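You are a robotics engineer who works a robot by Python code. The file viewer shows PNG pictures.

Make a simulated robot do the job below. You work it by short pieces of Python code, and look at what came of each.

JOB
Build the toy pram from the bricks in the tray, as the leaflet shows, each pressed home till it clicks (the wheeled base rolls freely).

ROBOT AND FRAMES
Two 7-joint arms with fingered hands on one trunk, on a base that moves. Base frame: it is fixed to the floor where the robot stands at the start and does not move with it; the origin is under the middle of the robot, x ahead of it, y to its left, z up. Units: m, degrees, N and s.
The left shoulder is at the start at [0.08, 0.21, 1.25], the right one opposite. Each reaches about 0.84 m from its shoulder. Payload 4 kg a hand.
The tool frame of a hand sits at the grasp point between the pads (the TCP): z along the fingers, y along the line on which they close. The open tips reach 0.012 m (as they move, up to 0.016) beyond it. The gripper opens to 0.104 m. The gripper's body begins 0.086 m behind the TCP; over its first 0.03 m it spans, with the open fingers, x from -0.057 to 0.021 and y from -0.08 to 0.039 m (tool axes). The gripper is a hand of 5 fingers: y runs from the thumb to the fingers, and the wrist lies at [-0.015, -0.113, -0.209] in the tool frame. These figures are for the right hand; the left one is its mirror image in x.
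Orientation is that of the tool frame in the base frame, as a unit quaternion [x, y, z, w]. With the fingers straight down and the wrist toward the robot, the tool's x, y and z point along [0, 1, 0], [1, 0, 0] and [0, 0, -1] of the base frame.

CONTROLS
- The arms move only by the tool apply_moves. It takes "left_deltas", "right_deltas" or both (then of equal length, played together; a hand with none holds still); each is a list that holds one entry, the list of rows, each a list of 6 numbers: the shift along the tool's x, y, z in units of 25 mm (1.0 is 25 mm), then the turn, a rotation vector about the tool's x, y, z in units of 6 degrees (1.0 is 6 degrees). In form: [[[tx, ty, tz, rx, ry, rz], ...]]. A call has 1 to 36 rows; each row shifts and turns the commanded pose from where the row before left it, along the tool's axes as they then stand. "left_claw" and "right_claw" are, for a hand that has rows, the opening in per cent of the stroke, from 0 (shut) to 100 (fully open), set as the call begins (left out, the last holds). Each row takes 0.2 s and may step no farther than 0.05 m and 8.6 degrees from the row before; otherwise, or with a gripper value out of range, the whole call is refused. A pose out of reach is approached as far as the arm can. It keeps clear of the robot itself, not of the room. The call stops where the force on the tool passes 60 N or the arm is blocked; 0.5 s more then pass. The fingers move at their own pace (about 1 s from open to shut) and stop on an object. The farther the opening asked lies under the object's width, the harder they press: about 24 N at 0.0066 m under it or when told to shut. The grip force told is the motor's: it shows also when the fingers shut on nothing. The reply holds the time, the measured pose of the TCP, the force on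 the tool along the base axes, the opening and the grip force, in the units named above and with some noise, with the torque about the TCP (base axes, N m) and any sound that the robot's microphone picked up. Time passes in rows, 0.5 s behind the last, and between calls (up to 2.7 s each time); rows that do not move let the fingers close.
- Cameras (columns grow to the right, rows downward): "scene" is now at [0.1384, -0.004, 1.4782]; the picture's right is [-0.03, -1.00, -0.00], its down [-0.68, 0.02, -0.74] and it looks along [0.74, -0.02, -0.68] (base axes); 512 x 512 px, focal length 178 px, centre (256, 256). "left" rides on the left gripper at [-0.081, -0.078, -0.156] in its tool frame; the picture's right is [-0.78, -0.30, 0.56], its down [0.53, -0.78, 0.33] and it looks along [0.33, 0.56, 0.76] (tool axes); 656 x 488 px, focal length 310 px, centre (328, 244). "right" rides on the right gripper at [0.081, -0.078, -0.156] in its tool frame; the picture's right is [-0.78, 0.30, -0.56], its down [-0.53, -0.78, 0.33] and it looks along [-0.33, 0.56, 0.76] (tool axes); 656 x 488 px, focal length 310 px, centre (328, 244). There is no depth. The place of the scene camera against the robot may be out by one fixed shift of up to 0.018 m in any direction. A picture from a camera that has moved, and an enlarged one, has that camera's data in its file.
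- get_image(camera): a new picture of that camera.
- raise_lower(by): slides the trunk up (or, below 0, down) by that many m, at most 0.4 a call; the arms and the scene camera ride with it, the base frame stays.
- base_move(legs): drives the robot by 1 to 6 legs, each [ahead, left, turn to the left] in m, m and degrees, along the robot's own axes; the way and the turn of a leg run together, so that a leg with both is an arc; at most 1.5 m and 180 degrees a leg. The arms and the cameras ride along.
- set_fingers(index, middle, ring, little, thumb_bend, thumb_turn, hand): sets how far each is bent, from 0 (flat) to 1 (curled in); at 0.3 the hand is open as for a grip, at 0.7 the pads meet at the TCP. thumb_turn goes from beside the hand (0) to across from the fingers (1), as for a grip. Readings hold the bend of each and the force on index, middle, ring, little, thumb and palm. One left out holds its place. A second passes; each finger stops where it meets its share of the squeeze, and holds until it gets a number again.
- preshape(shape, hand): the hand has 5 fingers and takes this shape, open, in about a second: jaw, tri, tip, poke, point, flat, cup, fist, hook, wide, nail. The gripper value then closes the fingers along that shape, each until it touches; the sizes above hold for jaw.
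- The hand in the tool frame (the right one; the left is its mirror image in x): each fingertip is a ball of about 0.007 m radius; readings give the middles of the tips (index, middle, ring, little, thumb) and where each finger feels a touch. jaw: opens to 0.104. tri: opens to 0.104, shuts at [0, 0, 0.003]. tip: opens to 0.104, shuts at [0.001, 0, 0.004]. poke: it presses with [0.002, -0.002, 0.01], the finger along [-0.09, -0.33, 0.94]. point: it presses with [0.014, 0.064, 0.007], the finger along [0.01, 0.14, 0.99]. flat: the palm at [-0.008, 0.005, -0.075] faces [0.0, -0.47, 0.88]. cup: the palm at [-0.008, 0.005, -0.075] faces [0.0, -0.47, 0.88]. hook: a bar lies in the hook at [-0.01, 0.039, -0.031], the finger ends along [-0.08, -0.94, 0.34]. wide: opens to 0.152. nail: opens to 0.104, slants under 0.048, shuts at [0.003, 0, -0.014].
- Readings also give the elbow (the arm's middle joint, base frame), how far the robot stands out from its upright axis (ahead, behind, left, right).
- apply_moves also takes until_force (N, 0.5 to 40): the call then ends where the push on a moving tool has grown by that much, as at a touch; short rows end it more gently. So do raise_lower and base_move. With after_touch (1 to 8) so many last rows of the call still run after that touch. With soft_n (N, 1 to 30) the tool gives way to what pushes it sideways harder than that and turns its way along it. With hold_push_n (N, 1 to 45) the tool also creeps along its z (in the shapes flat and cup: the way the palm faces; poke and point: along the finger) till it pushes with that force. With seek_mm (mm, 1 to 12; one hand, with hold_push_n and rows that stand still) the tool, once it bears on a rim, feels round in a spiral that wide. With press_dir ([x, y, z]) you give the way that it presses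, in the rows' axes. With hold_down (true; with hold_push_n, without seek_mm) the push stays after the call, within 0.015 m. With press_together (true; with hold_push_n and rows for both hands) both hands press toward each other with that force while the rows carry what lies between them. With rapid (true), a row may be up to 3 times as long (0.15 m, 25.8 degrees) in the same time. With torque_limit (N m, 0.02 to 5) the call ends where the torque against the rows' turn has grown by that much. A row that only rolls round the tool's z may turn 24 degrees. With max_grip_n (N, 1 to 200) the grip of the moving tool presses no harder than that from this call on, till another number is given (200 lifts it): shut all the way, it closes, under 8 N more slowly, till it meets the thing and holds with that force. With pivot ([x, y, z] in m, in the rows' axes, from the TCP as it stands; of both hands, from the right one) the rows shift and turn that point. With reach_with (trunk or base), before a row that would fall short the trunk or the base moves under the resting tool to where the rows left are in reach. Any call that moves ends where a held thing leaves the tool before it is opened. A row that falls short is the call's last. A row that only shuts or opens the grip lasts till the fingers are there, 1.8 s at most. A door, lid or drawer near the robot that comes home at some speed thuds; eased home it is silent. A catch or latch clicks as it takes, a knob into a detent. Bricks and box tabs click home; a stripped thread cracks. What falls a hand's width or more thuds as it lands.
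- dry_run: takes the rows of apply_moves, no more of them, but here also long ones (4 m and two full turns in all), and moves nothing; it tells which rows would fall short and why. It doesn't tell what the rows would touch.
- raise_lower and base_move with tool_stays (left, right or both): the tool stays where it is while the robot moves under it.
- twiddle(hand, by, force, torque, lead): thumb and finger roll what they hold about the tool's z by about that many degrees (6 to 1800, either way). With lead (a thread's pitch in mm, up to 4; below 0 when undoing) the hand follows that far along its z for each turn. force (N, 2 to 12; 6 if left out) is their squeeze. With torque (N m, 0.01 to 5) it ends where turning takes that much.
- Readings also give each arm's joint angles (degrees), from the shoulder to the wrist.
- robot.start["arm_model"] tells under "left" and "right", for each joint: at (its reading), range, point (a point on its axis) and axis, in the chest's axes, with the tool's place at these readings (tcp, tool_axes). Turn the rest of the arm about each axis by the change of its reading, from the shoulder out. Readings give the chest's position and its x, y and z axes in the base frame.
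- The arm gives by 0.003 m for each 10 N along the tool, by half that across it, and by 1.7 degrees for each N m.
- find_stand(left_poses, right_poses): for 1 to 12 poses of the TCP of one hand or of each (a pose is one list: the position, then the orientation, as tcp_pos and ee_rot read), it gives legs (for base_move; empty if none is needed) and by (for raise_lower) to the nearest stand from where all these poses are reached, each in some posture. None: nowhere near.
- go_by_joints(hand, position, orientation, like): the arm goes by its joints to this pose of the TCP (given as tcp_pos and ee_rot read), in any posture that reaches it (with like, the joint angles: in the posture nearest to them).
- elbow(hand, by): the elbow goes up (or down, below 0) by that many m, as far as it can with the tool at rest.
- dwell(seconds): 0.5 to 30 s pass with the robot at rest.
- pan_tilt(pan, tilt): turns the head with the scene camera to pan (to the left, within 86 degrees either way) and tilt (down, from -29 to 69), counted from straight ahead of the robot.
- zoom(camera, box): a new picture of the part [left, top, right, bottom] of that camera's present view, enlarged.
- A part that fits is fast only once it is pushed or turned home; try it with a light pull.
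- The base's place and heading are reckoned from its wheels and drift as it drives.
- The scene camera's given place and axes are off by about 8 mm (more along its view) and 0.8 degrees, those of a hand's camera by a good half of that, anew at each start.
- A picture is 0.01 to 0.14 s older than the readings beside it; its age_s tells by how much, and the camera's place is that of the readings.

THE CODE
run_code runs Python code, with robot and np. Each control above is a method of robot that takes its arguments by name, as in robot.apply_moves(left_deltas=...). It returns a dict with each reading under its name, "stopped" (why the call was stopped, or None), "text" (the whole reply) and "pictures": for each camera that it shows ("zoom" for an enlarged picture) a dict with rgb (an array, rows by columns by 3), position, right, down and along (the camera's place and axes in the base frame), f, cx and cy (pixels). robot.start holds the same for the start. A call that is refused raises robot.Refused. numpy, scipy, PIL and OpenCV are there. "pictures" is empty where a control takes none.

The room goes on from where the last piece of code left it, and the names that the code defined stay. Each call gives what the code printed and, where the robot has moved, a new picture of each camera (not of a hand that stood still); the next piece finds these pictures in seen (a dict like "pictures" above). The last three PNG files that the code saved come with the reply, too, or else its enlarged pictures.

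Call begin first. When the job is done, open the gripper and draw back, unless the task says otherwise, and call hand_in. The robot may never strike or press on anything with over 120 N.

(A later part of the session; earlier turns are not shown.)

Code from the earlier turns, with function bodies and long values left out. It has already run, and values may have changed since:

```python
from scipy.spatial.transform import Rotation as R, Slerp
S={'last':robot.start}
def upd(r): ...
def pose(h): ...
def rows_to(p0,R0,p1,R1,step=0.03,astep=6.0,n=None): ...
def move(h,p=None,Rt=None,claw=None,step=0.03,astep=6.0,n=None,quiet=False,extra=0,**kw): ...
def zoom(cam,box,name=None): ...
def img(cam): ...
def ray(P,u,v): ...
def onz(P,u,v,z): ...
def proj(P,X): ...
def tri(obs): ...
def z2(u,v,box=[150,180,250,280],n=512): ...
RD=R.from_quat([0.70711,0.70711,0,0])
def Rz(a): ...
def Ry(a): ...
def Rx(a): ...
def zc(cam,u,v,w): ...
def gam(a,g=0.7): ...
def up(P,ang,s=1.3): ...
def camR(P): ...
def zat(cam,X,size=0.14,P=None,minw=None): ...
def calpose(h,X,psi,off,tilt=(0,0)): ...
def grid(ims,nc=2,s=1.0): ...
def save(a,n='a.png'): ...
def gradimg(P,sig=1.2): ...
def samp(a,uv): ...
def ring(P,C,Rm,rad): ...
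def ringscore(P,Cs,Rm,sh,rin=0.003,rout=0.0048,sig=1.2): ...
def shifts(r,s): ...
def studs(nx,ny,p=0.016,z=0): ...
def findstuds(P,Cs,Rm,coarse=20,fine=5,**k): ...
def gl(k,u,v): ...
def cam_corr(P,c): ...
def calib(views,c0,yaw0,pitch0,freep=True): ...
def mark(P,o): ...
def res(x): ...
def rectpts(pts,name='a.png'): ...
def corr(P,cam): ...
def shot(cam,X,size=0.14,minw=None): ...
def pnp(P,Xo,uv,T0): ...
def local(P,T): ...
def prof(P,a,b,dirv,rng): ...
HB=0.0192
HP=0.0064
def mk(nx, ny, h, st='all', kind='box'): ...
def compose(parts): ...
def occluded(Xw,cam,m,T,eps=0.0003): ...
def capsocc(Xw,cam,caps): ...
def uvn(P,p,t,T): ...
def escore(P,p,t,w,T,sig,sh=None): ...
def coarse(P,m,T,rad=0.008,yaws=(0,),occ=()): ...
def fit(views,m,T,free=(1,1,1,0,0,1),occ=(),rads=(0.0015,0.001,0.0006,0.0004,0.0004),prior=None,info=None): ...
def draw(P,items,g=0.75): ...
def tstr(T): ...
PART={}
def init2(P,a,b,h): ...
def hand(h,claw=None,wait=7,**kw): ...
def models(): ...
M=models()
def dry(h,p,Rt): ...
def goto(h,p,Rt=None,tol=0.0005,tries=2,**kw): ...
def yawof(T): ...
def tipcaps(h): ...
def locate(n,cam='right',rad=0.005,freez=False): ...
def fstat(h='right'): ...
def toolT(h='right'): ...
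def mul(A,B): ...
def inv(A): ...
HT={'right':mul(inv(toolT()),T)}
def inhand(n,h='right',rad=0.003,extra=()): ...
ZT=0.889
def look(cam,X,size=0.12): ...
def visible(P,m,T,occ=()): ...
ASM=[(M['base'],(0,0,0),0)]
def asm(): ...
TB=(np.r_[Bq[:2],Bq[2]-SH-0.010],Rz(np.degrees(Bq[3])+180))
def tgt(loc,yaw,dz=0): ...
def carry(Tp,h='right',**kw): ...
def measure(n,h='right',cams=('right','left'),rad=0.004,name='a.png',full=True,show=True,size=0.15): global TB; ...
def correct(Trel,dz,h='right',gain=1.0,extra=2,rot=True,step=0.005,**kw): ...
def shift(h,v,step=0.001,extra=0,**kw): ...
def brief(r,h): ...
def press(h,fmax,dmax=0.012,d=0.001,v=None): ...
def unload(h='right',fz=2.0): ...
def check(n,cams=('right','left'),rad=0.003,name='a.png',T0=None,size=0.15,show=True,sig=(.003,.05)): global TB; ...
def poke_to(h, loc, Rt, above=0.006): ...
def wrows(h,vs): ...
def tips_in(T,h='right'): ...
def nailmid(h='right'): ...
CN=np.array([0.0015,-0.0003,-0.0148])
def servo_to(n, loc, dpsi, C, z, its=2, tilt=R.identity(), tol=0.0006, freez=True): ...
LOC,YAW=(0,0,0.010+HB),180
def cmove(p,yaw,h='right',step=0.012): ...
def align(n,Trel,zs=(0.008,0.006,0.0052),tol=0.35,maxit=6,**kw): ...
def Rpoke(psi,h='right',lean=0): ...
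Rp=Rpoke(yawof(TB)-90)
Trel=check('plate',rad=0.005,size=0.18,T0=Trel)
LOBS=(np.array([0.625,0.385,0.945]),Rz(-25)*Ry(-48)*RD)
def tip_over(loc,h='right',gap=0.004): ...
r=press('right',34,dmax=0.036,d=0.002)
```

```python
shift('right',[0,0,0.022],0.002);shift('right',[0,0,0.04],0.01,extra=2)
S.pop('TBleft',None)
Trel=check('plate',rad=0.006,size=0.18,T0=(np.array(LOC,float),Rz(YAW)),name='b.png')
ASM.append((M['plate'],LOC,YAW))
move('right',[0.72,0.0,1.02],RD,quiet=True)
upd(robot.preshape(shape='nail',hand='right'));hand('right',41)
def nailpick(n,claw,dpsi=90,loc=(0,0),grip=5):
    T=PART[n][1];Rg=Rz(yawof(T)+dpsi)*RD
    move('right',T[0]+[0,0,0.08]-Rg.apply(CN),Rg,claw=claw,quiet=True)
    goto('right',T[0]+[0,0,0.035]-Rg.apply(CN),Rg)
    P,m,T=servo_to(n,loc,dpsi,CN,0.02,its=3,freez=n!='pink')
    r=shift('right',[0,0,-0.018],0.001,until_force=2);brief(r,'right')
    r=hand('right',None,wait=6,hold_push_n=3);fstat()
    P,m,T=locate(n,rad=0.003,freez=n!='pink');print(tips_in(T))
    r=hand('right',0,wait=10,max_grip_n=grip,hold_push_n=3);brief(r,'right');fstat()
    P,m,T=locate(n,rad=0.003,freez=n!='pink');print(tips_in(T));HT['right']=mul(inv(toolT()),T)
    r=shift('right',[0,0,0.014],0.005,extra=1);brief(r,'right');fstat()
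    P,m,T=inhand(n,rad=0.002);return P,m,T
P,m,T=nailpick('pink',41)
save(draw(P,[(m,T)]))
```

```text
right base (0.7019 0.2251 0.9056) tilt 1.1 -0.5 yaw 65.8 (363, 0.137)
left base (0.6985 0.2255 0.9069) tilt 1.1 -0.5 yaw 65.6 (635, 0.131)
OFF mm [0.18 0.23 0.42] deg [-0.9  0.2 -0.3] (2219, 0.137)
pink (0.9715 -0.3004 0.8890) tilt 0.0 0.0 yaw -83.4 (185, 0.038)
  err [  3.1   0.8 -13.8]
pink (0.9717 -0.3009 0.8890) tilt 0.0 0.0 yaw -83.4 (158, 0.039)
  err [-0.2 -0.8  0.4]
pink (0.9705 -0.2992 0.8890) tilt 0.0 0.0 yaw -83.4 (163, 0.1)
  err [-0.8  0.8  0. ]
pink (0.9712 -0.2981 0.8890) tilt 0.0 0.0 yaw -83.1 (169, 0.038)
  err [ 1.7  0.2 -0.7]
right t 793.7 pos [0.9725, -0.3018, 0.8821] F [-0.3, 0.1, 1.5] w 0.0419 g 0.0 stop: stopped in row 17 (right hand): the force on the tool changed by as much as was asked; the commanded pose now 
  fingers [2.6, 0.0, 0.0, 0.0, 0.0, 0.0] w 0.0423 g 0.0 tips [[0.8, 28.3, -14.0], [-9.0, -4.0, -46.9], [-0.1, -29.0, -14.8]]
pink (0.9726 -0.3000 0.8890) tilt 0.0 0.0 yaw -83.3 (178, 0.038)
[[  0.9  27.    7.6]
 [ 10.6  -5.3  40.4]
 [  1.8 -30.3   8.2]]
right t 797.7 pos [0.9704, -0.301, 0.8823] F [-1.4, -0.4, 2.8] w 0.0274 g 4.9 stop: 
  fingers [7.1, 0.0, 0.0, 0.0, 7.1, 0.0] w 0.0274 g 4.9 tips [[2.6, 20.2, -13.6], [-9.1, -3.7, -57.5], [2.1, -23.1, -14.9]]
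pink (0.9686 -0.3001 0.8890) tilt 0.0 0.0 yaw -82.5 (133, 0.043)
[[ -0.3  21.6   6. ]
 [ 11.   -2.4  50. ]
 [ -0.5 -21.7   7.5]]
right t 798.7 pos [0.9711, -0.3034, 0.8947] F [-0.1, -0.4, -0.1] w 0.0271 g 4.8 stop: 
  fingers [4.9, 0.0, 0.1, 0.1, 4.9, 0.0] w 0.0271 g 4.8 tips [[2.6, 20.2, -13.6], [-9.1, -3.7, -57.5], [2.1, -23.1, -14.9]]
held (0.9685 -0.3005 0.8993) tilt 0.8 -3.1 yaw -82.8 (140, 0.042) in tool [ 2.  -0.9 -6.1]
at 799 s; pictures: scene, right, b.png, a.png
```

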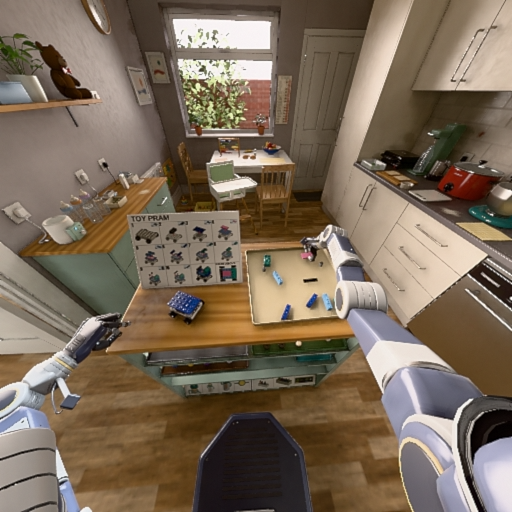

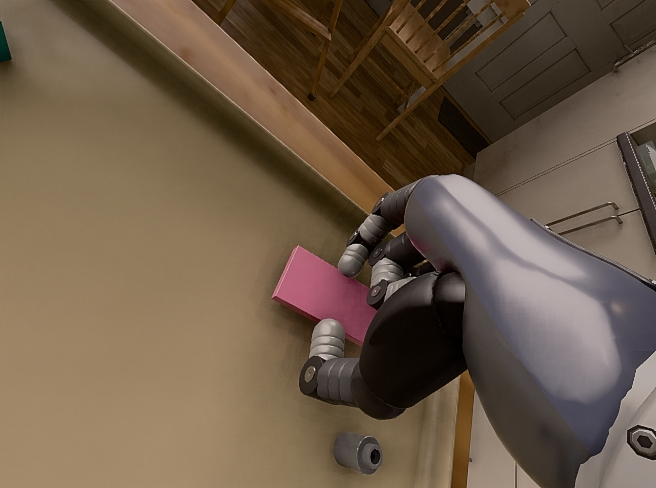

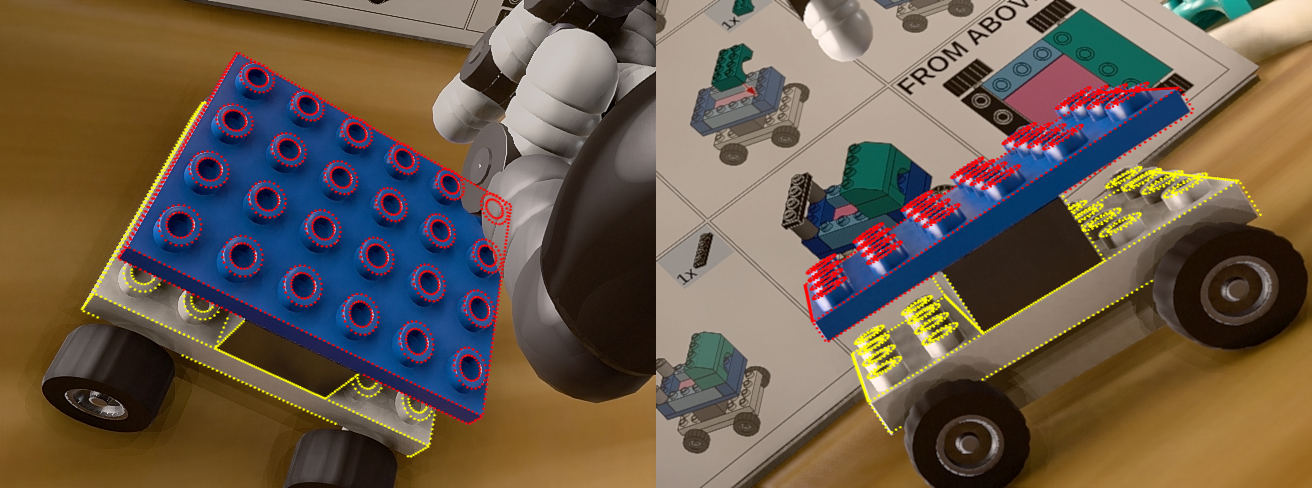

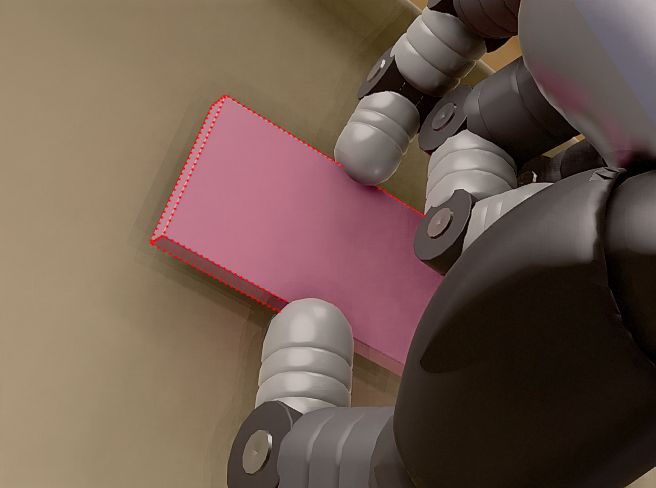

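```python
def flat(T): return (T[0],Rz(yawof(T)))
def basefit(P,A,Tb,occ,rad):
    Tb=flat(Tb)
    if rad: Tb=coarse(P,A,Tb,rad,(-1.5,0,1.5) if rad<0.005 else (-3,-1.5,0,1.5,3),occ=occ)
    Tb=fit([P],A,Tb,(1,1,1,0,0,1),occ=occ);return fit([P],A,Tb,(1,1,1,1,1,1),occ=occ,rads=(0.0005,0.0004),prior=[.01]*3+[.01,.01,1])
def measure(n,h='right',cams=('right','left'),rad=0.004,name='a.png',show=True,size=0.15,rads=(0.0015,0.001,0.0006,0.0004,0.0004),sig=(.003,.06)):
    global TB
    m=M[PART[n][0]];A=asm();Tt=toolT(h);T=mul(Tt,HT[h]);views=[];Trel=None;o=''
    for c in cams:
        P=look(c,0.5*(TB[0]+[0,0,LOC[2]*0.7])+0.5*T[0],size)
        Tb=TB if Trel is None else (TB[0]+S.get('dTB'+c,0),TB[1])
        Th=T if Trel is None else mul(Tb,Trel)
        Tb=basefit(P,A,Tb,[(m,Th)],rad);o+='%s %s %s; '%(c,tstr(Tb),S['fit'])
        if Trel is None: TB=Tb;Trel=mul(inv(Tb),T)
        else: S['dTB'+c]=Tb[0]-TB[0]
        Q=local(P,Tb);Q['caps']=[(Tb[1].inv().apply(C-Tb[0]),r) for C,r in P['caps']];views.append(Q)
    I=(np.zeros(3),R.identity())
    Trel=fit(views,m,Trel,(1,1,1,1,1,m['kind']!='round'),occ=[(A,I)],prior=[sig[0]]*3+[sig[1]]*3,rads=rads)
    HT[h]=mul(inv(Tt),mul(TB,Trel));S['Tt']=Tt
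    off=(Trel[0]-LOC)*1000;rot=(Trel[1]*Rz(-YAW)).as_rotvec(degrees=True)
    if show:print(o)
    print('OFF mm',off.round(2),'deg',rot.round(1),S['fit'],'in tool',(HT[h][0]*1000).round(1))
    if show: save(grid([draw(Q,[(m,Trel),(A,I)]) for Q in views],len(views)),name)
    S['views']=views
    return Trel
def correct(Trel,dz,h='right',extra=2,rot=(1,1,1),step=0.005,**kw):
    Tt=S['Tt'];e=np.array(LOC,float)+[0,0,dz]-Trel[0]
    g=np.where(np.abs(e)<0.0008,0.5,np.where(np.abs(e)<0.0015,0.7,1.0));g[2]=1
    rv=(Rz(YAW)*Trel[1].inv()).as_rotvec()*np.array(rot)*0.8
    Tn=mul(mul(TB,(Trel[0]+g*e,R.from_rotvec(rv)*Trel[1])),inv(HT[h]))
    rows=rows_to(Tt[0],Tt[1],Tn[0],Tn[1],step,2)+[[0]*6]*extra
    r=upd(robot.apply_moves(**{h+'_deltas':[rows]},**kw))
    if r['stopped']:brief(r,h)
    return r
def align(n,Trel,zs=(0.009,0.007,0.006,0.0055),tol=0.45,maxit=6,rot=(1,1,1),**kw):
    for i in range(maxit):
        z=zs[min(i,len(zs)-1)];correct(Trel,z,h=kw.get('h','right'),rot=rot);Trel=measure(n,rad=0.002,show=False,**kw)
        off=(Trel[0]-LOC)*1000;ro=(Trel[1]*Rz(-YAW)).as_rotvec(degrees=True)*np.array(rot)
        if i>=len(zs)-2 and np.abs(off[:2]).max()<tol and abs(ro[2])<0.7 and np.abs(ro[:2]).max()<1.5 and off[2]<zs[-1]*1000+1.5:break
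    return Trel
TB=flat(TB);Z1=0.010+HB+HP
LOC,YAW=(0,0,Z1),180
cmove([0.9685,-0.3005,0.93],-83,step=0.006)
cmove([0.73,-0.08,0.93],-105,step=0.015)
cmove([0.70,0.09,0.965],-114,step=0.012)
Tg=tgt(LOC,YAW,0.022);cmove(Tg[0],yawof(Tg));fstat()
P,m,T=inhand('pink',rad=0.002)
carry(tgt(LOC,YAW,0.016),step=0.005)
Trel=measure('pink',rad=0.006,size=0.15,rads=(0.0025,0.0015,0.001,0.0006,0.0004))
```

```text
fingers [4.6, 0.0, 0.0, 0.1, 4.5, 0.0] w 0.0262 g 5.2 tips [[2.3, 20.0, -12.3], [-9.1, -3.7, -57.5], [2.6, -22.2, -14.8]]
held (0.7011 0.2241 0.9592) tilt 0.1 -10.4 yaw -115.5 (136, 0.066) in tool [ 1.8 -0.5 -5. ]
right (0.7010 0.2255 0.9066) tilt 0.1 -0.2 yaw 65.6 (665, 0.128); left (0.7020 0.2243 0.9059) tilt -0.1 -0.0 yaw 65.6 (1779, 0.149); 
OFF mm [-1.65  0.39 12.44] deg [-0.4 -0.3  2.4] (321, 0.063) in tool [ 1.4 -0.7 -4.5]
at 814 s; pictures: scene, right, a.png
```

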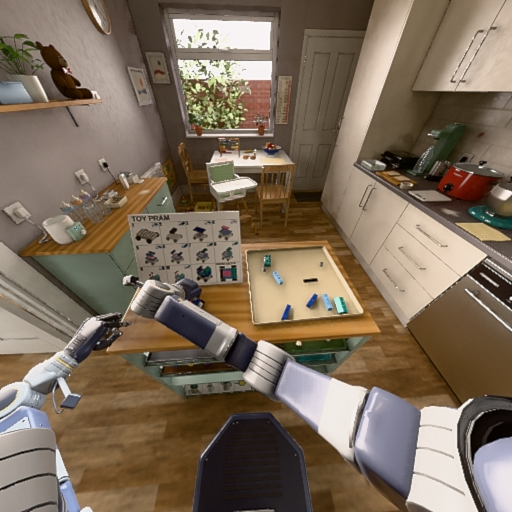

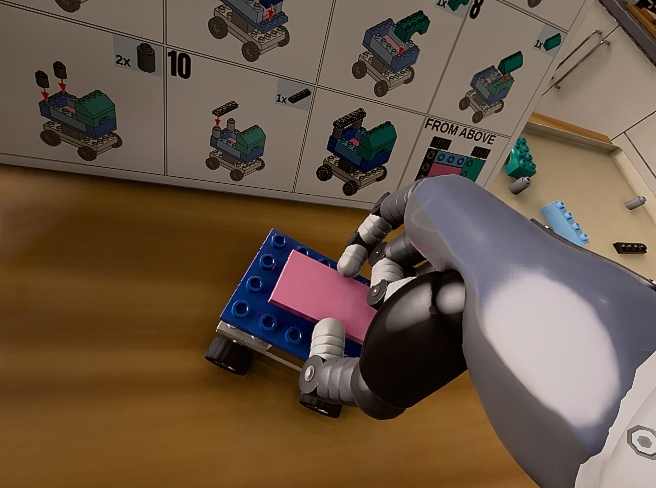

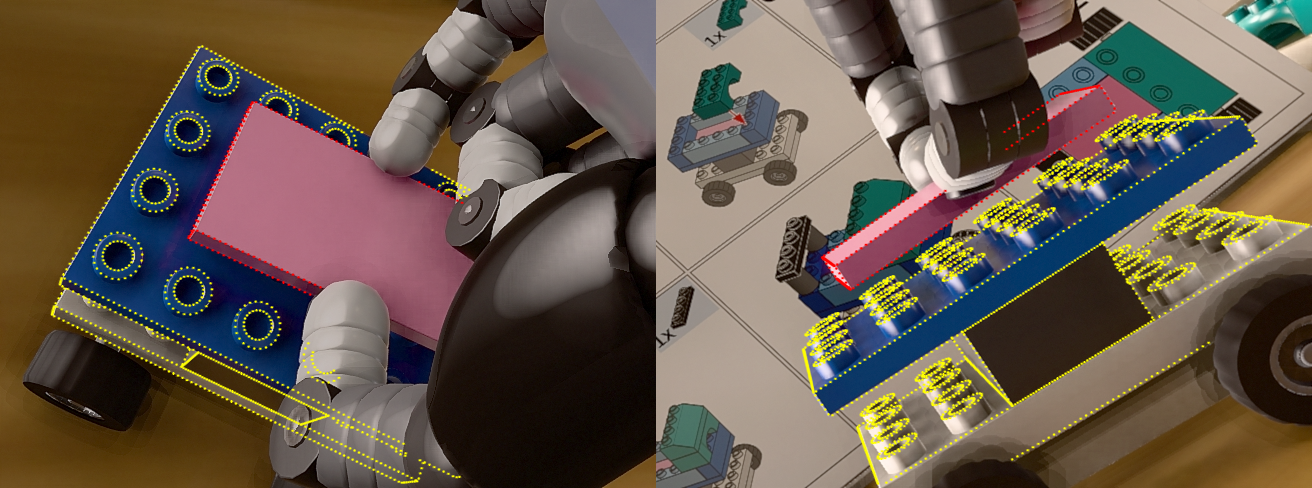

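```python
Trel=align('pink',Trel,rot=(1,0,1),zs=(0.009,0.0075,0.0065,0.006))
r=shift('right',[0,0,-0.009],0.0005,until_force=3);brief(r,'right');fstat()
Trel=measure('pink',rad=0.002,rads=(0.002,0.001,0.0006,0.0004))
```

```text
OFF mm [ 0.96 -0.43  8.96] deg [-1.9  1.1  0.4] (178, 0.08) in tool [ 1.3 -0.1 -4. ]
OFF mm [ 0.39 -0.18  6.94] deg [-0.2  1.1  0.2] (207, 0.086) in tool [ 1.2 -0.  -4.1]
OFF mm [ 0.43 -0.09  7.26] deg [-0.3  1.2  0.2] (201, 0.08) in tool [ 1.3 -0.1 -4.1]
right t 819.6 pos [0.7015, 0.2247, 0.942] F [-0.3, 0.1, -0.9] w 0.0279 g 5.0 stop: stopped in row 14 (right hand): the force on the tool changed by as much as was asked; the commanded pose now 
  fingers [4.8, 0.0, 0.0, 0.0, 4.4, 0.0] w 0.0279 g 5.0 tips [[2.8, 20.2, -14.3], [-9.1, -3.7, -57.5], [2.5, -23.4, -16.3]]
right (0.7003 0.2253 0.9072) tilt 0.3 -0.2 yaw 66.1 (673, 0.125); left (0.7014 0.2246 0.9060) tilt -0.1 -0.0 yaw 65.9 (1334, 0.148); 
OFF mm [0.12 0.04 3.33] deg [ 0.4 -0.2 -0.1] (298, 0.081) in tool [ 1.8 -0.9 -5.4]
at 820 s; pictures: scene, right, a.png
```

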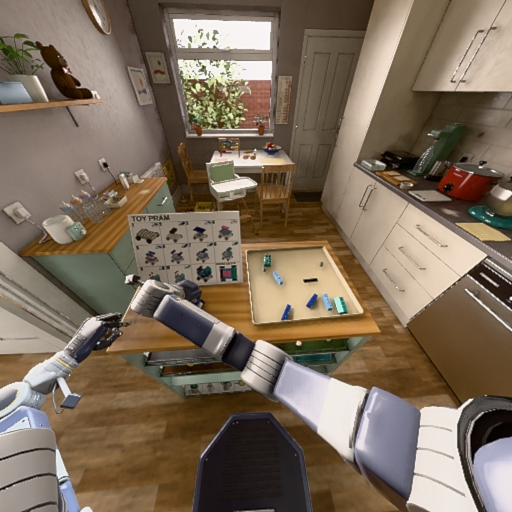

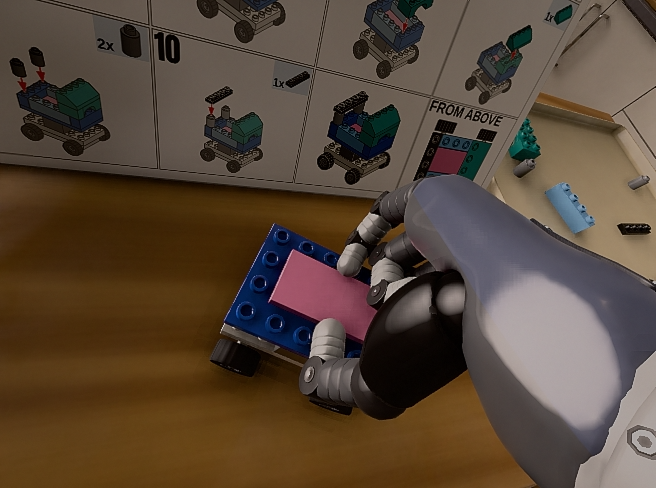

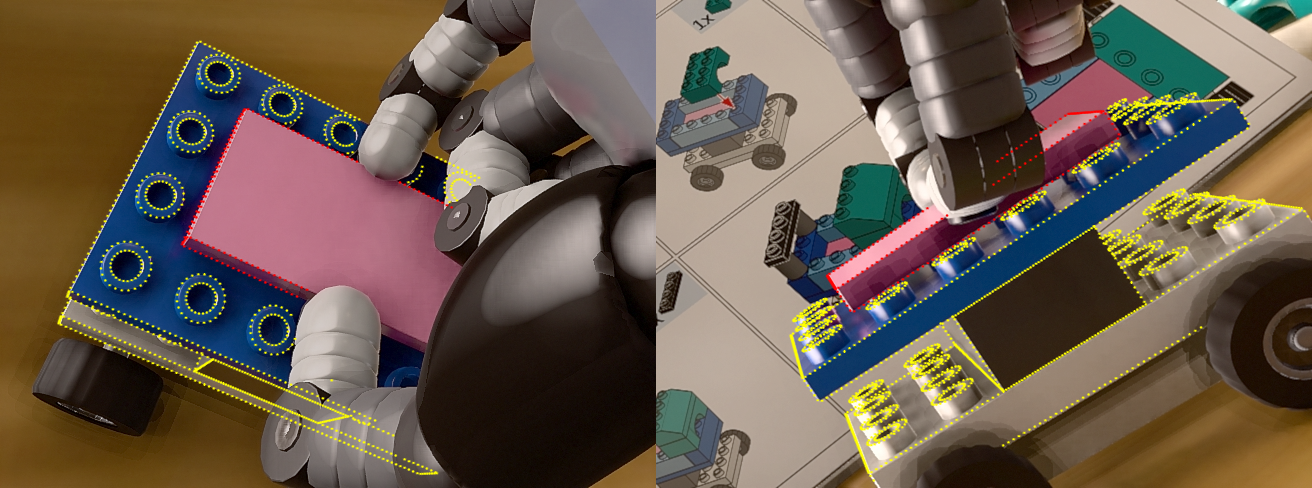

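```python
r=press('right',4,dmax=0.005,d=0.001)
unload();hand('right',42,wait=8);shift('right',[0,0,0.04],0.005,extra=1)
def check(n,cams=('right','left'),rad=0.004,name='a.png',T0=None,size=0.16,show=True,sig=(.002,.04)):
    global TB
    m=M[PART[n][0]];A=asm();views=[];Trel=T0 if T0 is not None else (np.array(LOC,float)+[0,0,0.0015],Rz(YAW));I=(np.zeros(3),R.identity());o=''
    for k,c in enumerate(cams):
        P=look(c,TB[0]+[0,0,LOC[2]*0.8],size)
        Tb=TB if k==0 else (TB[0]+S.get('dTB'+c,0),TB[1])
        if rad: Tb=coarse(P,compose(ASM+[(m,Trel[0],YAW)]),flat(Tb),rad,(-3,-1.5,0,1.5,3))
        Tb=basefit(P,A,Tb,[(m,mul(Tb,Trel))],0.002);o+='%s %s %s; '%(c,tstr(Tb),S['fit'])
        if k==0:TB=Tb
        else:S['dTB'+c]=Tb[0]-TB[0]
        Q=local(P,Tb);Q['caps']=[(Tb[1].inv().apply(C-Tb[0]),r) for C,r in P['caps']];views.append(Q)
    best=max([(sum(escore(Q,*visible(Q,m,(np.r_[Trel[0][:2],LOC[2]+dz],Trel[1]),[(A,I)]),(np.r_[Trel[0][:2],LOC[2]+dz],Trel[1]),1.5)[0] for Q in views),dz) for dz in np.arange(0,0.0042,0.0004)])
    Trel=(np.r_[Trel[0][:2],LOC[2]+best[1]],Trel[1])
    Trel=fit(views,m,Trel,(1,1,1,1,1,m['kind']!='round'),occ=[(A,I)],prior=[sig[0]]*3+[sig[1]]*3)
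    print(o);print('OFF mm',((Trel[0]-LOC)*1000).round(2),'deg',(Trel[1]*Rz(-YAW)).as_rotvec(degrees=True).round(1),S['fit'])
    if show: save(grid([draw(Q,[(m,Trel),(A,I)]) for Q in views],len(views)),name)
    S['views']=views
    return Trel
upd(robot.preshape(shape='poke',hand='right'));r=hand('right',None,wait=8,max_grip_n=12)
PK=np.array([0.0016,0.0,0.003]);Rp=Rpoke(yawof(TB)-90)
goto('right',TB[0]+[0,0,0.08],Rp)
Trel=check('pink',show=False)
top=(0,0,Z1+HP+Trel[0][2]-LOC[2])
tip_over(top,gap=0.010);Trel=check('pink',name='b.png');tip_over(top,gap=0.004)
r=shift('right',[0,0,-0.012],0.001,until_force=2.5);brief(r,'right');print(tips_in(TB)[0])
if np.abs(Trel[0][:2]-LOC[:2]).max()<0.0008:
    r=press('right',34,dmax=0.036,d=0.002);print(tips_in(TB)[0],r['right_fingertips'][0])
save(grid([gam(look('left',TB[0]+[0,0,0.03],0.14)['rgb'])],1))
```

```text
1.0 z 0.9421 F [1.2, -0.5, 0.1] w 0.0279 [4.7, 0.1] 4.3 [] 
2.0 z 0.9418 F [0.4, -0.5, 4.4] w 0.0278 [5.8, 0.0] 4.6 [] 
right t 821.8 pos [0.7012, 0.2248, 0.9419] F [0.7, -0.2, -0.1] w 0.0282 g 4.6 stop: 
right (0.7002 0.2247 0.9051) tilt 0.5 -0.3 yaw 66.0 (1205, 0.131); left (0.7016 0.2227 0.9057) tilt -0.1 -0.0 yaw 66.2 (1394, 0.139); 
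OFF mm [-0.09  0.    3.42] deg [ 0.1 -0.3  0.1] (421, 0.058)
right (0.6997 0.2234 0.9064) tilt 0.3 -0.3 yaw 66.0 (1127, 0.131); left (0.6990 0.2240 0.9064) tilt -0.0 -0.0 yaw 66.1 (1258, 0.134); 
OFF mm [ 0.09 -0.18  3.14] deg [ 0.1 -0.3  0.2] (380, 0.078)
right t 837.2 pos [0.6971, 0.2224, 0.9611] F [-0.8, 0.1, -0.3] w 0.0 g 0.1 stop: stopped in row 9 (right hand): the force on the tool changed by as much as was asked; the commanded pose now l
[ 1.2 -0.3 51.9]
2.0 z 0.9603 F [-1.0, 0.2, 3.9] w 0.0 [3.4, 0.1] 0.0 [] 
4.0 z 0.9601 F [-0.6, 0.3, 4.9] w 0.0 [4.7, 0.1] 0.0 [] 
6.0 z 0.96 F [0.2, 0.0, 8.2] w 0.0 [8.0, 0.0] 0.0 [] 
8.0 z 0.9607 F [-1.3, 0.6, 10.5] w 0.0 [10.6, 0.0] 0.0 [] 
10.0 z 0.9604 F [0.5, 0.4, 12.1] w 0.0 [11.8, 0.0] 0.0 [] 
12.0 z 0.96 F [0.6, 0.0, 12.8] w 0.0 [13.1, 0.1] 0.1 [] 
14.0 z 0.9596 F [-0.1, -0.4, 16.3] w 0.0 [16.1, 0.1] 0.0 [] 
16.0 z 0.9596 F [0.8, 0.3, 20.0] w 0.0 [19.1, 0.0] 0.1 [] 
18.0 z 0.9576 F [1.6, -0.3, 21.3] w 0.0 [20.7, 0.0] 0.0 [] 
20.0 z 0.9575 F [1.8, -0.8, 23.2] w 0.0 [23.1, 0.0] 0.0 [] 
22.0 z 0.9567 F [1.3, 0.1, 23.5] w 0.0 [22.9, 0.1] 0.0 ['heard: click'] 
[ 3.   0.4 46.9] [0.0024, -0.0009, 0.0029]
at 847 s; pictures: scene, right, b.png, a.png
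```

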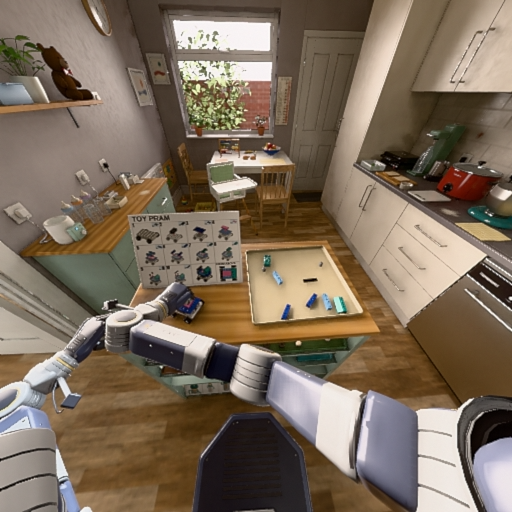

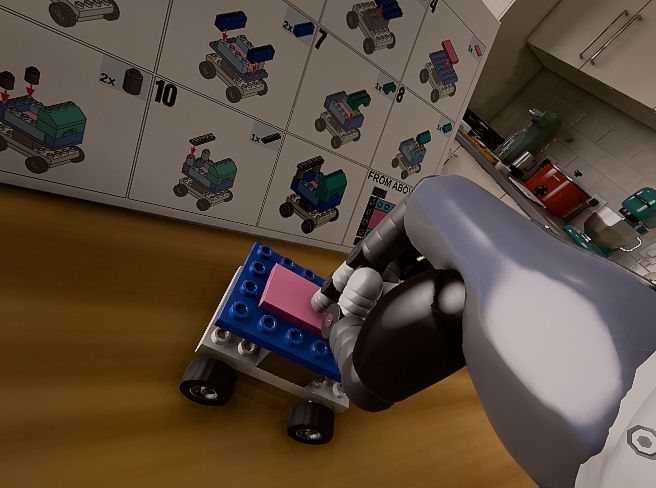

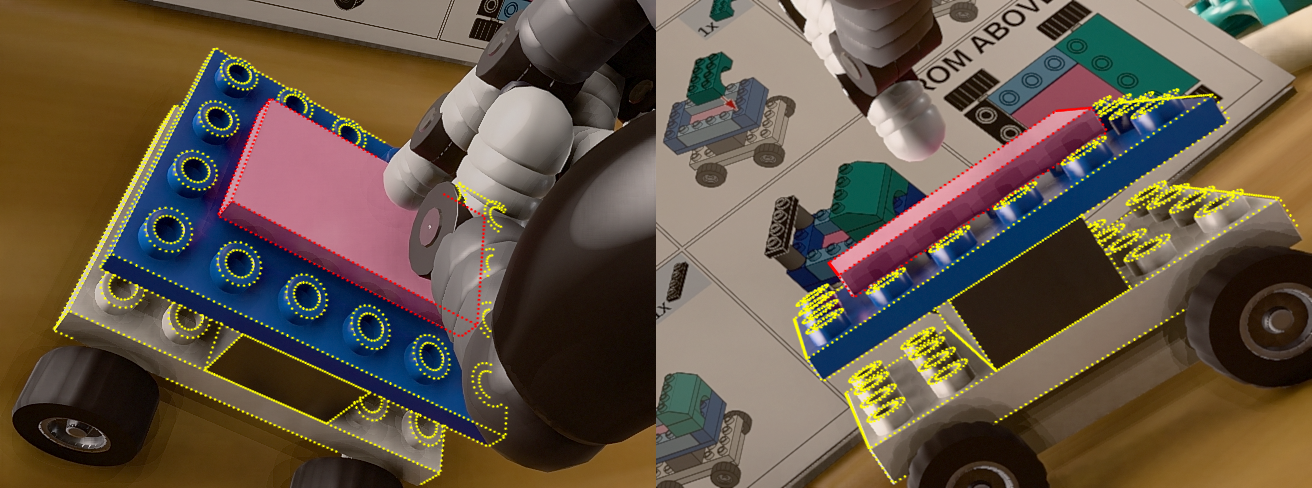

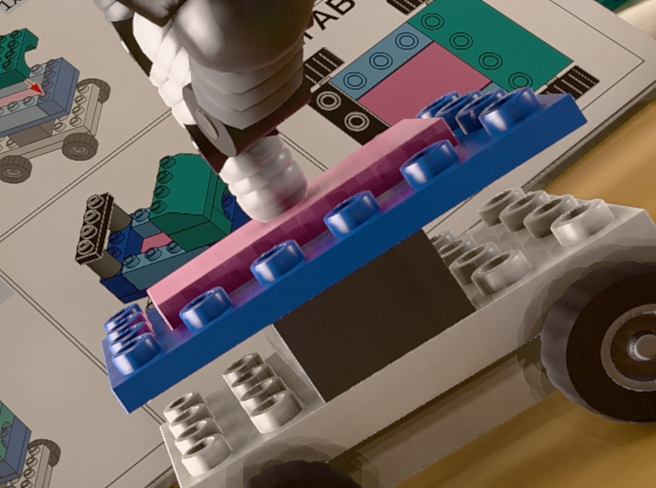

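```python
shift('right',[0,0,0.024],0.002);shift('right',[0,0,0.04],0.01,extra=2)
Trel=check('pink',rad=0.006,show=False)
ASM.append((M['pink'],LOC,YAW))
move('right',[0.72,0.0,1.02],Rz(-30)*RD,quiet=True)
upd(robot.preshape(shape='tri',hand='right'))
CT=np.array([0.0,0.0,0.0])
def tripick(n,dpsi,claw,zt,grip=10,loc=(0,0),shut=0):
    T=PART[n][1];T=(np.r_[T[0][:2],ZT],T[1]);Rg=Rz(yawof(T)+dpsi)*RD;c=T[0]+T[1].apply([loc[0],loc[1],0])
    print(dry('right',c+[0,0,0.02],Rg))
    move('right',c+[0,0,0.10],Rg,claw=claw,quiet=True,max_grip_n=12)
    goto('right',c+[0,0,0.055],Rg)
    locate(n,rad=0.007)
    P,m,T=servo_to(n,loc,dpsi,CT,0.040,its=1)
    P,m,T=servo_to(n,loc,dpsi,CT,0.036,its=2,tol=0.001)
    r=shift('right',[0,0,zt+0.003-0.036],0.003,until_force=3,extra=2);brief(r,'right')
    P,m,T=locate(n,rad=0.003,freez=True);e=mul(inv(T),toolT())[0];print('tool in part',(e*1000).round(1))
    r=shift('right',[0,0,zt-e[2]],0.001,until_force=3,extra=2)
    r=hand('right',shut,wait=10,max_grip_n=5);fstat()
    r=hand('right',None,wait=5,max_grip_n=grip);fstat()
    P,m,T=locate(n,rad=0.003,freez=True);print(tips_in(T));HT['right']=mul(inv(toolT()),T)
    r=shift('right',[0,0,0.012],0.004,extra=1);brief(r,'right')
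    P,m,T=inhand(n,rad=0.002);return P,m,T
P,m,T=tripick('lb1',-90,25,0.017,shut=5)
save(draw(P,[(m,T)]))
```

```text
right (0.7017 0.2239 0.9055) tilt 0.0 -0.2 yaw 66.1 (1388, 0.131); left (0.7026 0.2248 0.9060) tilt -0.2 0.0 yaw 66.0 (1390, 0.137); 
OFF mm [-0.22 -0.04 -0.14] deg [-0.4 -0.2  0.1] (318, 0.046)
every row is in reach
lb1 (0.8355 -0.1322 0.8890) tilt 0.0 0.0 yaw 19.9 (310, 0.109)
lb1 (0.8354 -0.1325 0.8883) tilt 0.0 0.0 yaw 19.9 (311, 0.105)
  err [  0.6  -1.9 -14.5]
lb1 (0.8357 -0.1327 0.8876) tilt 0.0 0.0 yaw 19.9 (312, 0.107)
  err [-0.   0.1 -1. ]
lb1 (0.8357 -0.1327 0.8876) tilt 0.0 0.0 yaw 19.9 (313, 0.105)
  err [-0.   0.1 -5. ]
lb1 (0.8339 -0.1328 0.8879) tilt 0.0 0.0 yaw 19.8 (301, 0.107)
  err [-0.1 -0.8 -0.1]
right t 861.9 pos [0.8366, -0.1324, 0.9092] F [0.2, -0.6, 0.1] w 0.0267 g 0.1 stop: 
lb1 (0.8353 -0.1329 0.8873) tilt 0.0 0.0 yaw 20.0 (283, 0.108)
tool in part [-0.3  0.2 20.2]
  fingers [2.1, 2.2, 0.0, 0.0, 4.3, 0.1] w 0.0125 g 5.1 tips [[9.4, 13.3, 3.9], [-8.1, 13.1, 3.8], [0.0, -14.6, 3.4]]
  fingers [5.3, 5.0, 0.0, 0.0, 10.0, 0.1] w 0.0112 g 10.1 tips [[9.2, 12.2, 3.5], [-7.7, 12.2, 3.1], [0.9, -12.6, 1.6]]
lb1 (0.8361 -0.1343 0.8885) tilt 0.0 0.0 yaw 19.9 (204, 0.107)
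[[  8.8 -11.7  13.9]
 [ -8.1 -11.8  14.3]
 [  0.3  13.1  15.9]]
right t 868.3 pos [0.8356, -0.1327, 0.918] F [0.0, -0.4, -0.1] w 0.0112 g 9.6 stop: 
held (0.8359 -0.1320 0.9002) tilt 3.0 0.1 yaw 20.1 (237, 0.04) in tool [ 0.7 -0.8 17.2]
at 868 s; pictures: scene, right, a.png
```

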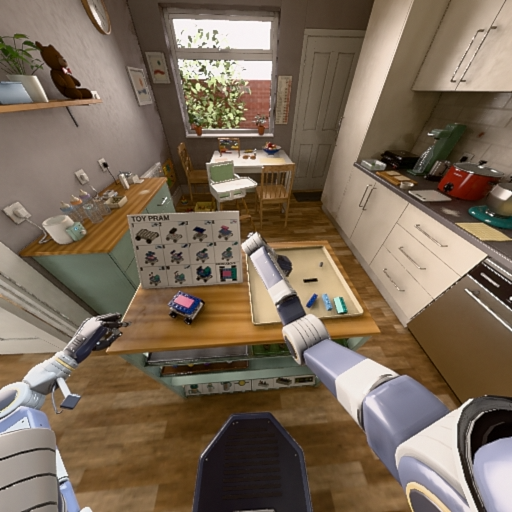

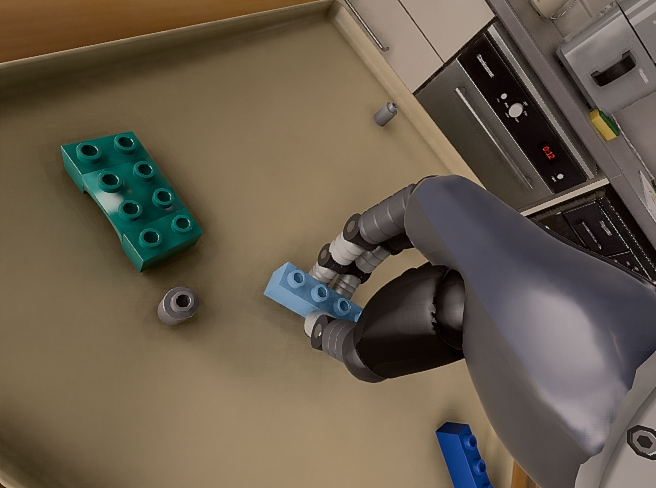

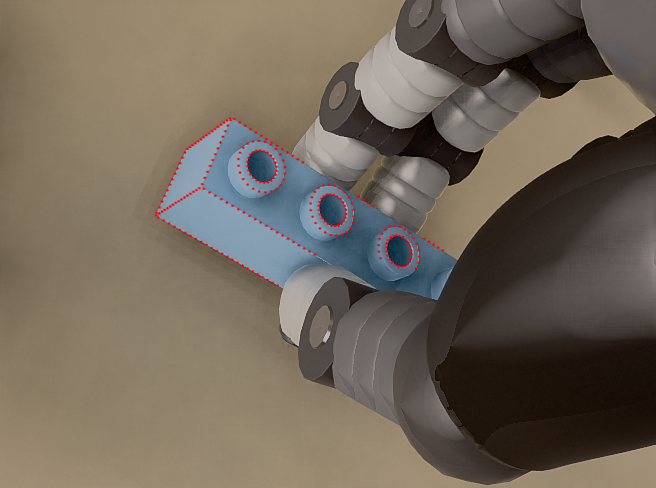

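```python
LOC,YAW=(0,-0.024,Z1),0
cmove([0.835,-0.135,0.935],20,step=0.008)
cmove([0.72,-0.10,0.945],55,step=0.02)
cmove([0.71,0.09,0.975],66,step=0.02)
Tg=tgt(LOC,YAW,0.028);cmove(Tg[0],yawof(Tg));fstat()
P,m,T=inhand('lb1',rad=0.002)
carry(tgt(LOC,YAW,0.018),step=0.005)
Trel=measure('lb1',rad=0.005,name='b.png')
Trel=align('lb1',Trel,zs=(0.011,0.008,0.0065,0.006))
r=shift('right',[0,0,-0.009],0.0005,until_force=3);brief(r,'right');fstat()
Trel=measure('lb1',rad=0.002)
```

```text
fingers [5.2, 4.6, 0.1, 0.0, 9.8, 0.0] w 0.0112 g 9.9 tips [[9.2, 12.2, 3.5], [-7.7, 12.2, 3.1], [0.1, -14.2, 2.5]]
held (0.7232 0.2137 0.9686) tilt -0.9 -0.8 yaw 65.5 (247, 0.041) in tool [ 1. -1. 17.]
right (0.7009 0.2233 0.9063) tilt 0.0 -0.4 yaw 65.9 (1199, 0.112); left (0.7027 0.2248 0.9058) tilt -0.2 0.0 yaw 66.0 (1573, 0.135); 
OFF mm [-0.69 -0.47 16.49] deg [-1.   0.6  1.7] (494, 0.088) in tool [ 0.5 -0.9 16.9]
OFF mm [-0.49  0.04 10.78] deg [-0.4 -0.3  0.4] (455, 0.09) in tool [ 0.5 -0.9 17. ]
OFF mm [-0.3   0.35  7.89] deg [ 0.2 -0.3 -0.1] (470, 0.089) in tool [ 0.7 -1.  16.8]
OFF mm [-0.39 -0.03  6.28] deg [ 0.6  1.2 -1. ] (436, 0.108) in tool [ 0.7 -0.9 17. ]
OFF mm [-0.55 -0.84  6.55] deg [-0.  -0.2  0.1] (399, 0.087) in tool [ 0.7 -0.8 17. ]
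OFF mm [-0.43  0.27  5.54] deg [-0.2 -0.1  0.2] (391, 0.087) in tool [ 0.6 -0.7 17. ]
right t 886.2 pos [0.7231, 0.2129, 0.9623] F [0.2, 0.1, 0.1] w 0.0099 g 10.0 stop: stopped in row 9 (right hand): the force on the tool changed by as much as was asked; the commanded pose now l
  fingers [5.0, 5.3, 0.0, 0.1, 10.0, 0.0] w 0.0099 g 10.0 tips [[9.2, 12.2, 3.5], [-8.6, 11.7, 4.0], [1.0, -13.1, 2.9]]
right (0.6992 0.2245 0.9054) tilt 0.1 -0.4 yaw 65.7 (1150, 0.128); left (0.7023 0.2256 0.9059) tilt -0.2 0.0 yaw 65.9 (1567, 0.137); 
OFF mm [0.21 0.14 3.37] deg [ 0.9 -0.2  0.3] (367, 0.087) in tool [ 0.8 -1.1 16.8]
at 886 s; pictures: scene, right, b.png, a.png
```

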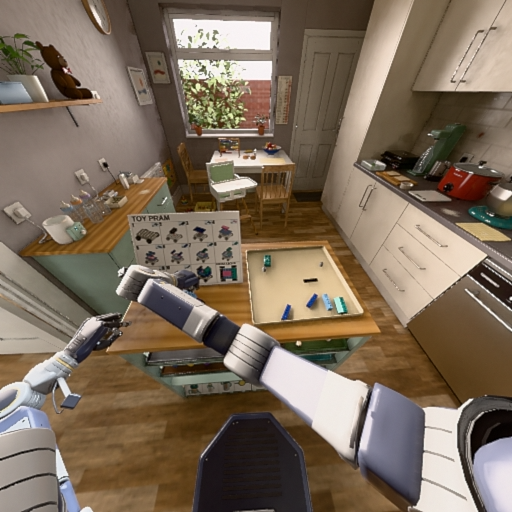

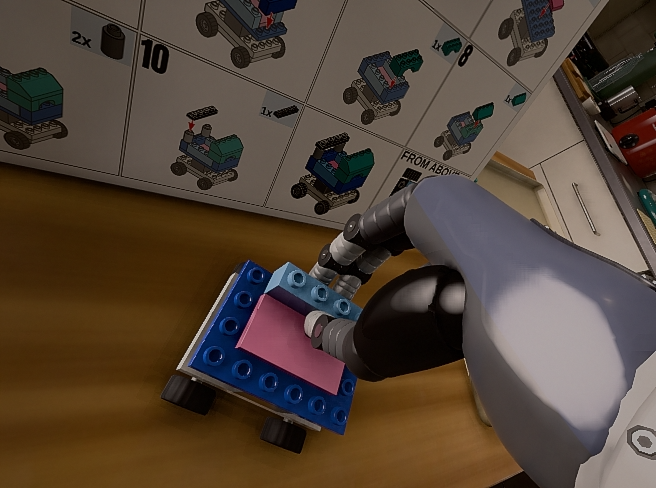

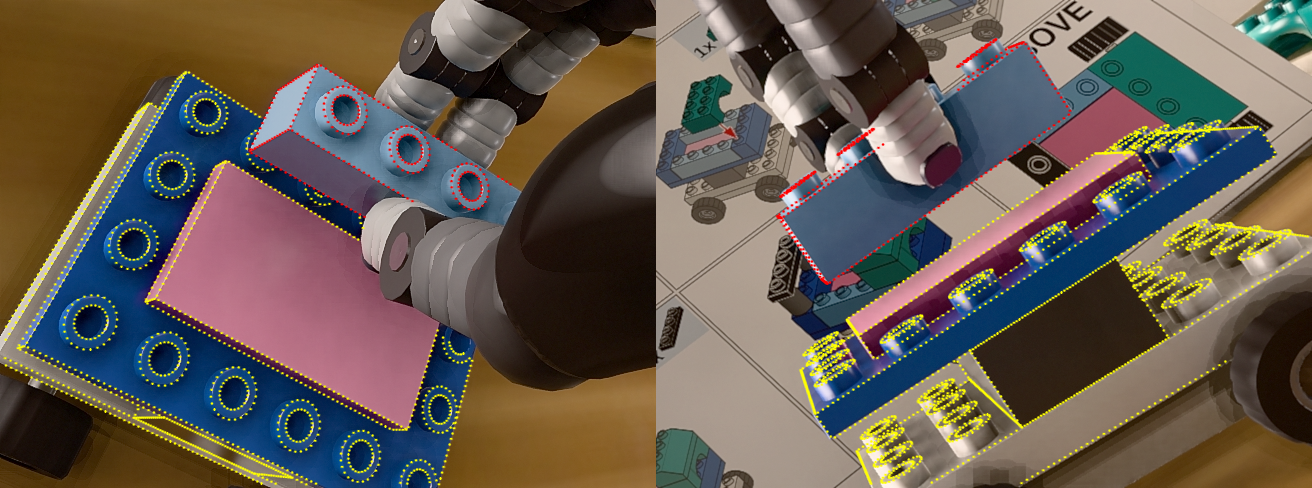

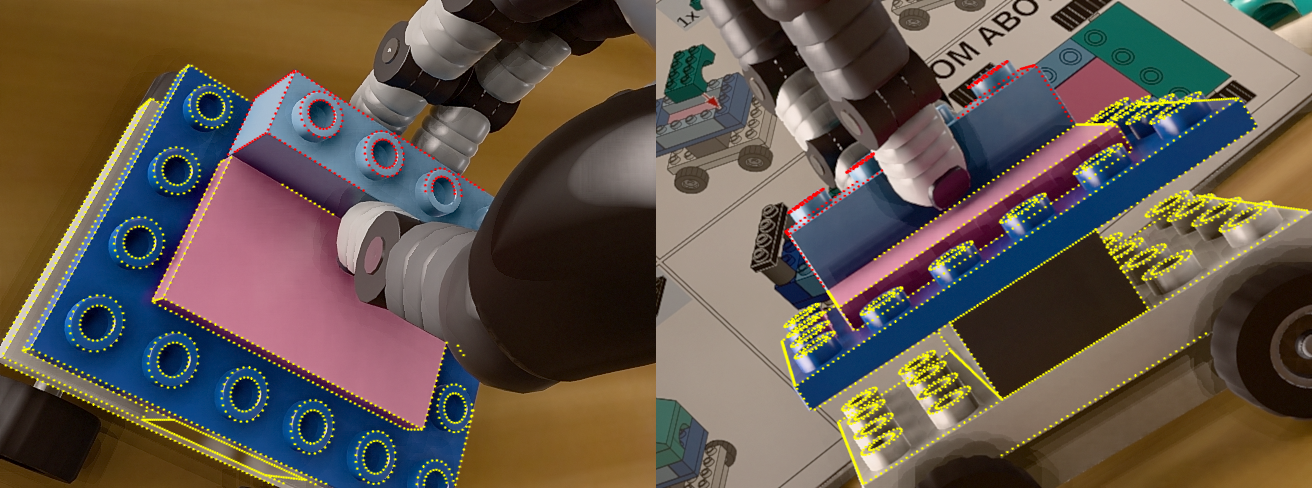

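```python
r=press('right',9.5,dmax=0.012,d=0.0015)
Trel=measure('lb1',rad=0.003,show=False)
def release(claw,up=0.04,h='right'):
    unload(h);hand(h,claw,wait=7);shift(h,[0,0,up],0.005,extra=1)
release(22)
def poke_ready(n,top,psi=None,h='right',cams=('right','left'),name='b.png'):
    upd(robot.preshape(shape='poke',hand=h));r=hand(h,None,wait=8,max_grip_n=12)
    Rp=Rpoke(yawof(TB)-90 if psi is None else psi,h)
    X=TB[0]+TB[1].apply(top)
    goto(h,X+[0,0,0.04],Rp)
    Trel=check(n,show=False,cams=cams)
    top=np.array(top,float)+[0,0,Trel[0][2]-LOC[2]]
    tip_over(top,h,gap=0.010);Trel=check(n,name=name,cams=cams);tip_over(top,h,gap=0.004);print('tip',tips_in(TB,h)[0],'want',top*1000)
    return Trel,top
Trel,top=poke_ready('lb1',(0,-0.024,Z1+HB+0.003))
```

```text
1.5 z 0.963 F [-0.7, -0.1, 1.6] w 0.0099 [4.9, 5.0] 10.4 [] 
3.0 z 0.9627 F [0.2, -0.1, 3.5] w 0.0099 [5.4, 5.7] 10.3 [] 
4.5 z 0.9623 F [0.8, 0.3, 5.2] w 0.0102 [5.4, 5.8] 10.6 [] 
6.0 z 0.9618 F [-0.2, 0.7, 7.8] w 0.0103 [5.5, 5.7] 11.6 [] 
7.5 z 0.9616 F [-0.7, 0.1, 9.5] w 0.0107 [5.4, 5.8] 12.0 [] 
9.0 z 0.9614 F [-0.3, 0.1, 10.7] w 0.0108 [5.6, 6.1] 12.1 [] 
OFF mm [ 0.11 -0.27  2.47] deg [ 0.7 -0.3  0.3] (380, 0.082) in tool [ 0.7 -0.7 15.9]
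right t 892.2 pos [0.7214, 0.2129, 0.9625] F [1.1, -0.4, 1.8] w 0.0107 g 9.6 stop: 
right (0.6992 0.2235 0.9067) tilt 0.1 -0.3 yaw 65.8 (1402, 0.121); left (0.7019 0.2226 0.9059) tilt -0.2 0.1 yaw 65.8 (1480, 0.134); 
OFF mm [-0.02 -0.31  2.56] deg [ 0.2 -0.3  0.1] (499, 0.122)
right (0.6992 0.2243 0.9066) tilt 0.0 -0.3 yaw 65.8 (1406, 0.13); left (0.7013 0.2231 0.9059) tilt -0.2 0.1 yaw 65.9 (1524, 0.152); 
OFF mm [-0.   -0.29  2.63] deg [ 0.4 -0.2  0.4] (474, 0.141)
tip [ -0.3 -24.8  72.7] want [  0.     -24.      60.3594]
at 906 s; pictures: scene, right, b.png
```

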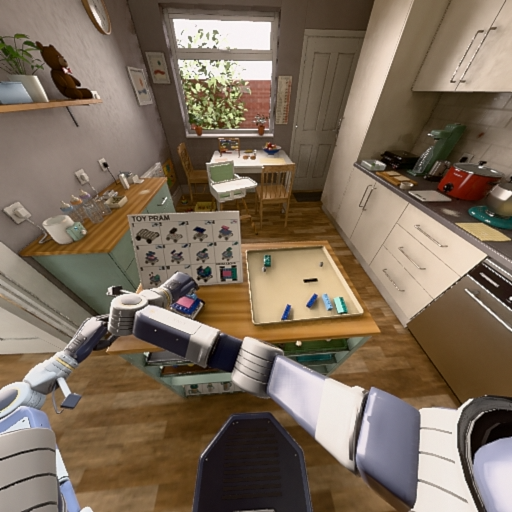

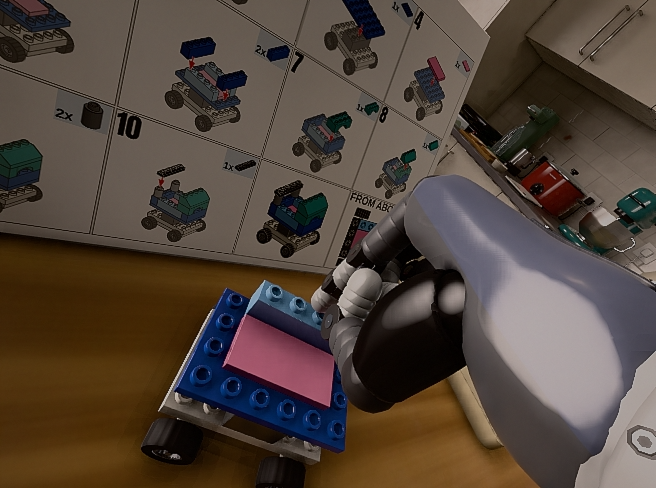

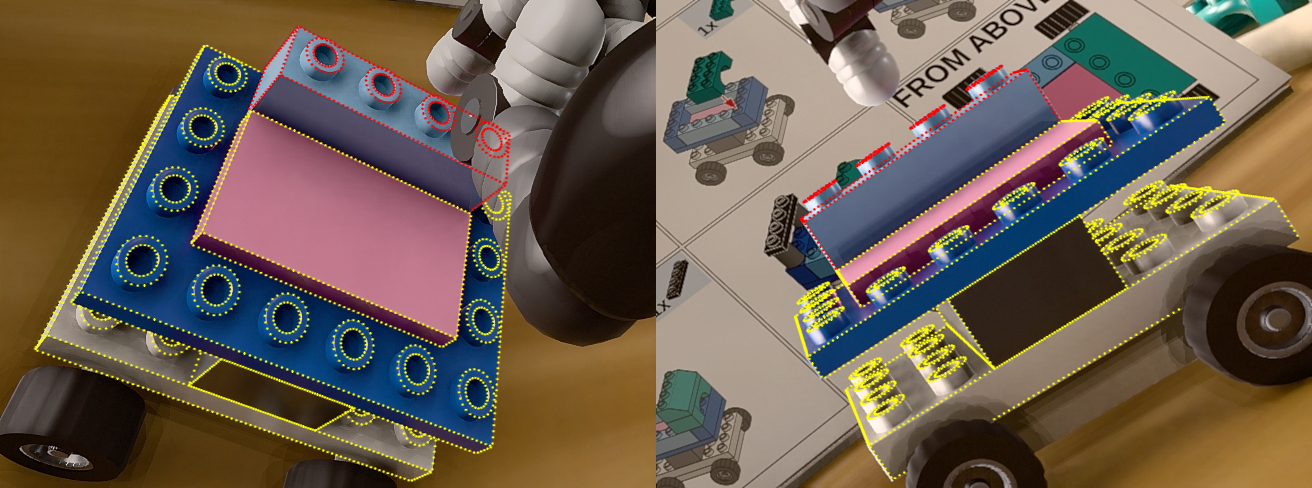

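```python
def press(h,fmax,dmax=0.012,d=0.001):
    tot=0;o=[]
    while tot<dmax:
        r=shift(h,[0,0,-d],d/2,extra=1);tot+=d
        snd=[l for l in r['text'].split('\n') if any(w in l.lower() for w in ['sound','heard','click','thud','micro'])]
        F=r[h+'_ft_force'];o.append('%.1f:%.0f'%(r[h+'_tcp_pos'][2]*1000,F[2]))
        if snd or r['stopped'] or F[2]>fmax or np.hypot(F[0],F[1])>8:break
    print('press',' '.join(o),'F',F,snd,r['stopped'] or '');S['click']=bool(snd)
    return r
def poke_press(fmax=30,h='right'):
    r=shift(h,[0,0,-0.012],0.001,until_force=2.5);print('touch',tips_in(TB,h)[0])
    r=press(h,fmax,dmax=0.034,d=0.0015);print('tip',tips_in(TB,h)[0],r[h+'_fingertips'][0]);return r
def poke_off(h='right'):
    f=S['last'][h+'_ft_force'][2];shift(h,[0,0,0.004+f*0.0008],0.002);shift(h,[0,0,0.04],0.01,extra=2)
poke_press(26);poke_off()
Trel=check('lb1',rad=0.006)
```

```text
touch [ -1.5 -25.5  65.8]
press 974.4:3 973.9:5 975.4:6 975.2:8 974.9:10 972.3:9 970.3:11 F [0.9, -0.2, 10.9] ['heard: click'] 
tip [ -1.4 -25.7  60.3] [0.0017, 0.0008, 0.0027]
right (0.6991 0.2226 0.9064) tilt 0.0 -0.3 yaw 65.7 (1413, 0.126); left (0.7007 0.2214 0.9059) tilt -0.2 0.1 yaw 65.7 (1555, 0.144); 
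OFF mm [-0.07 -0.32 -0.1 ] deg [-0.7 -0.1  0.1] (516, 0.129)
at 916 s; pictures: scene, right, a.png
```

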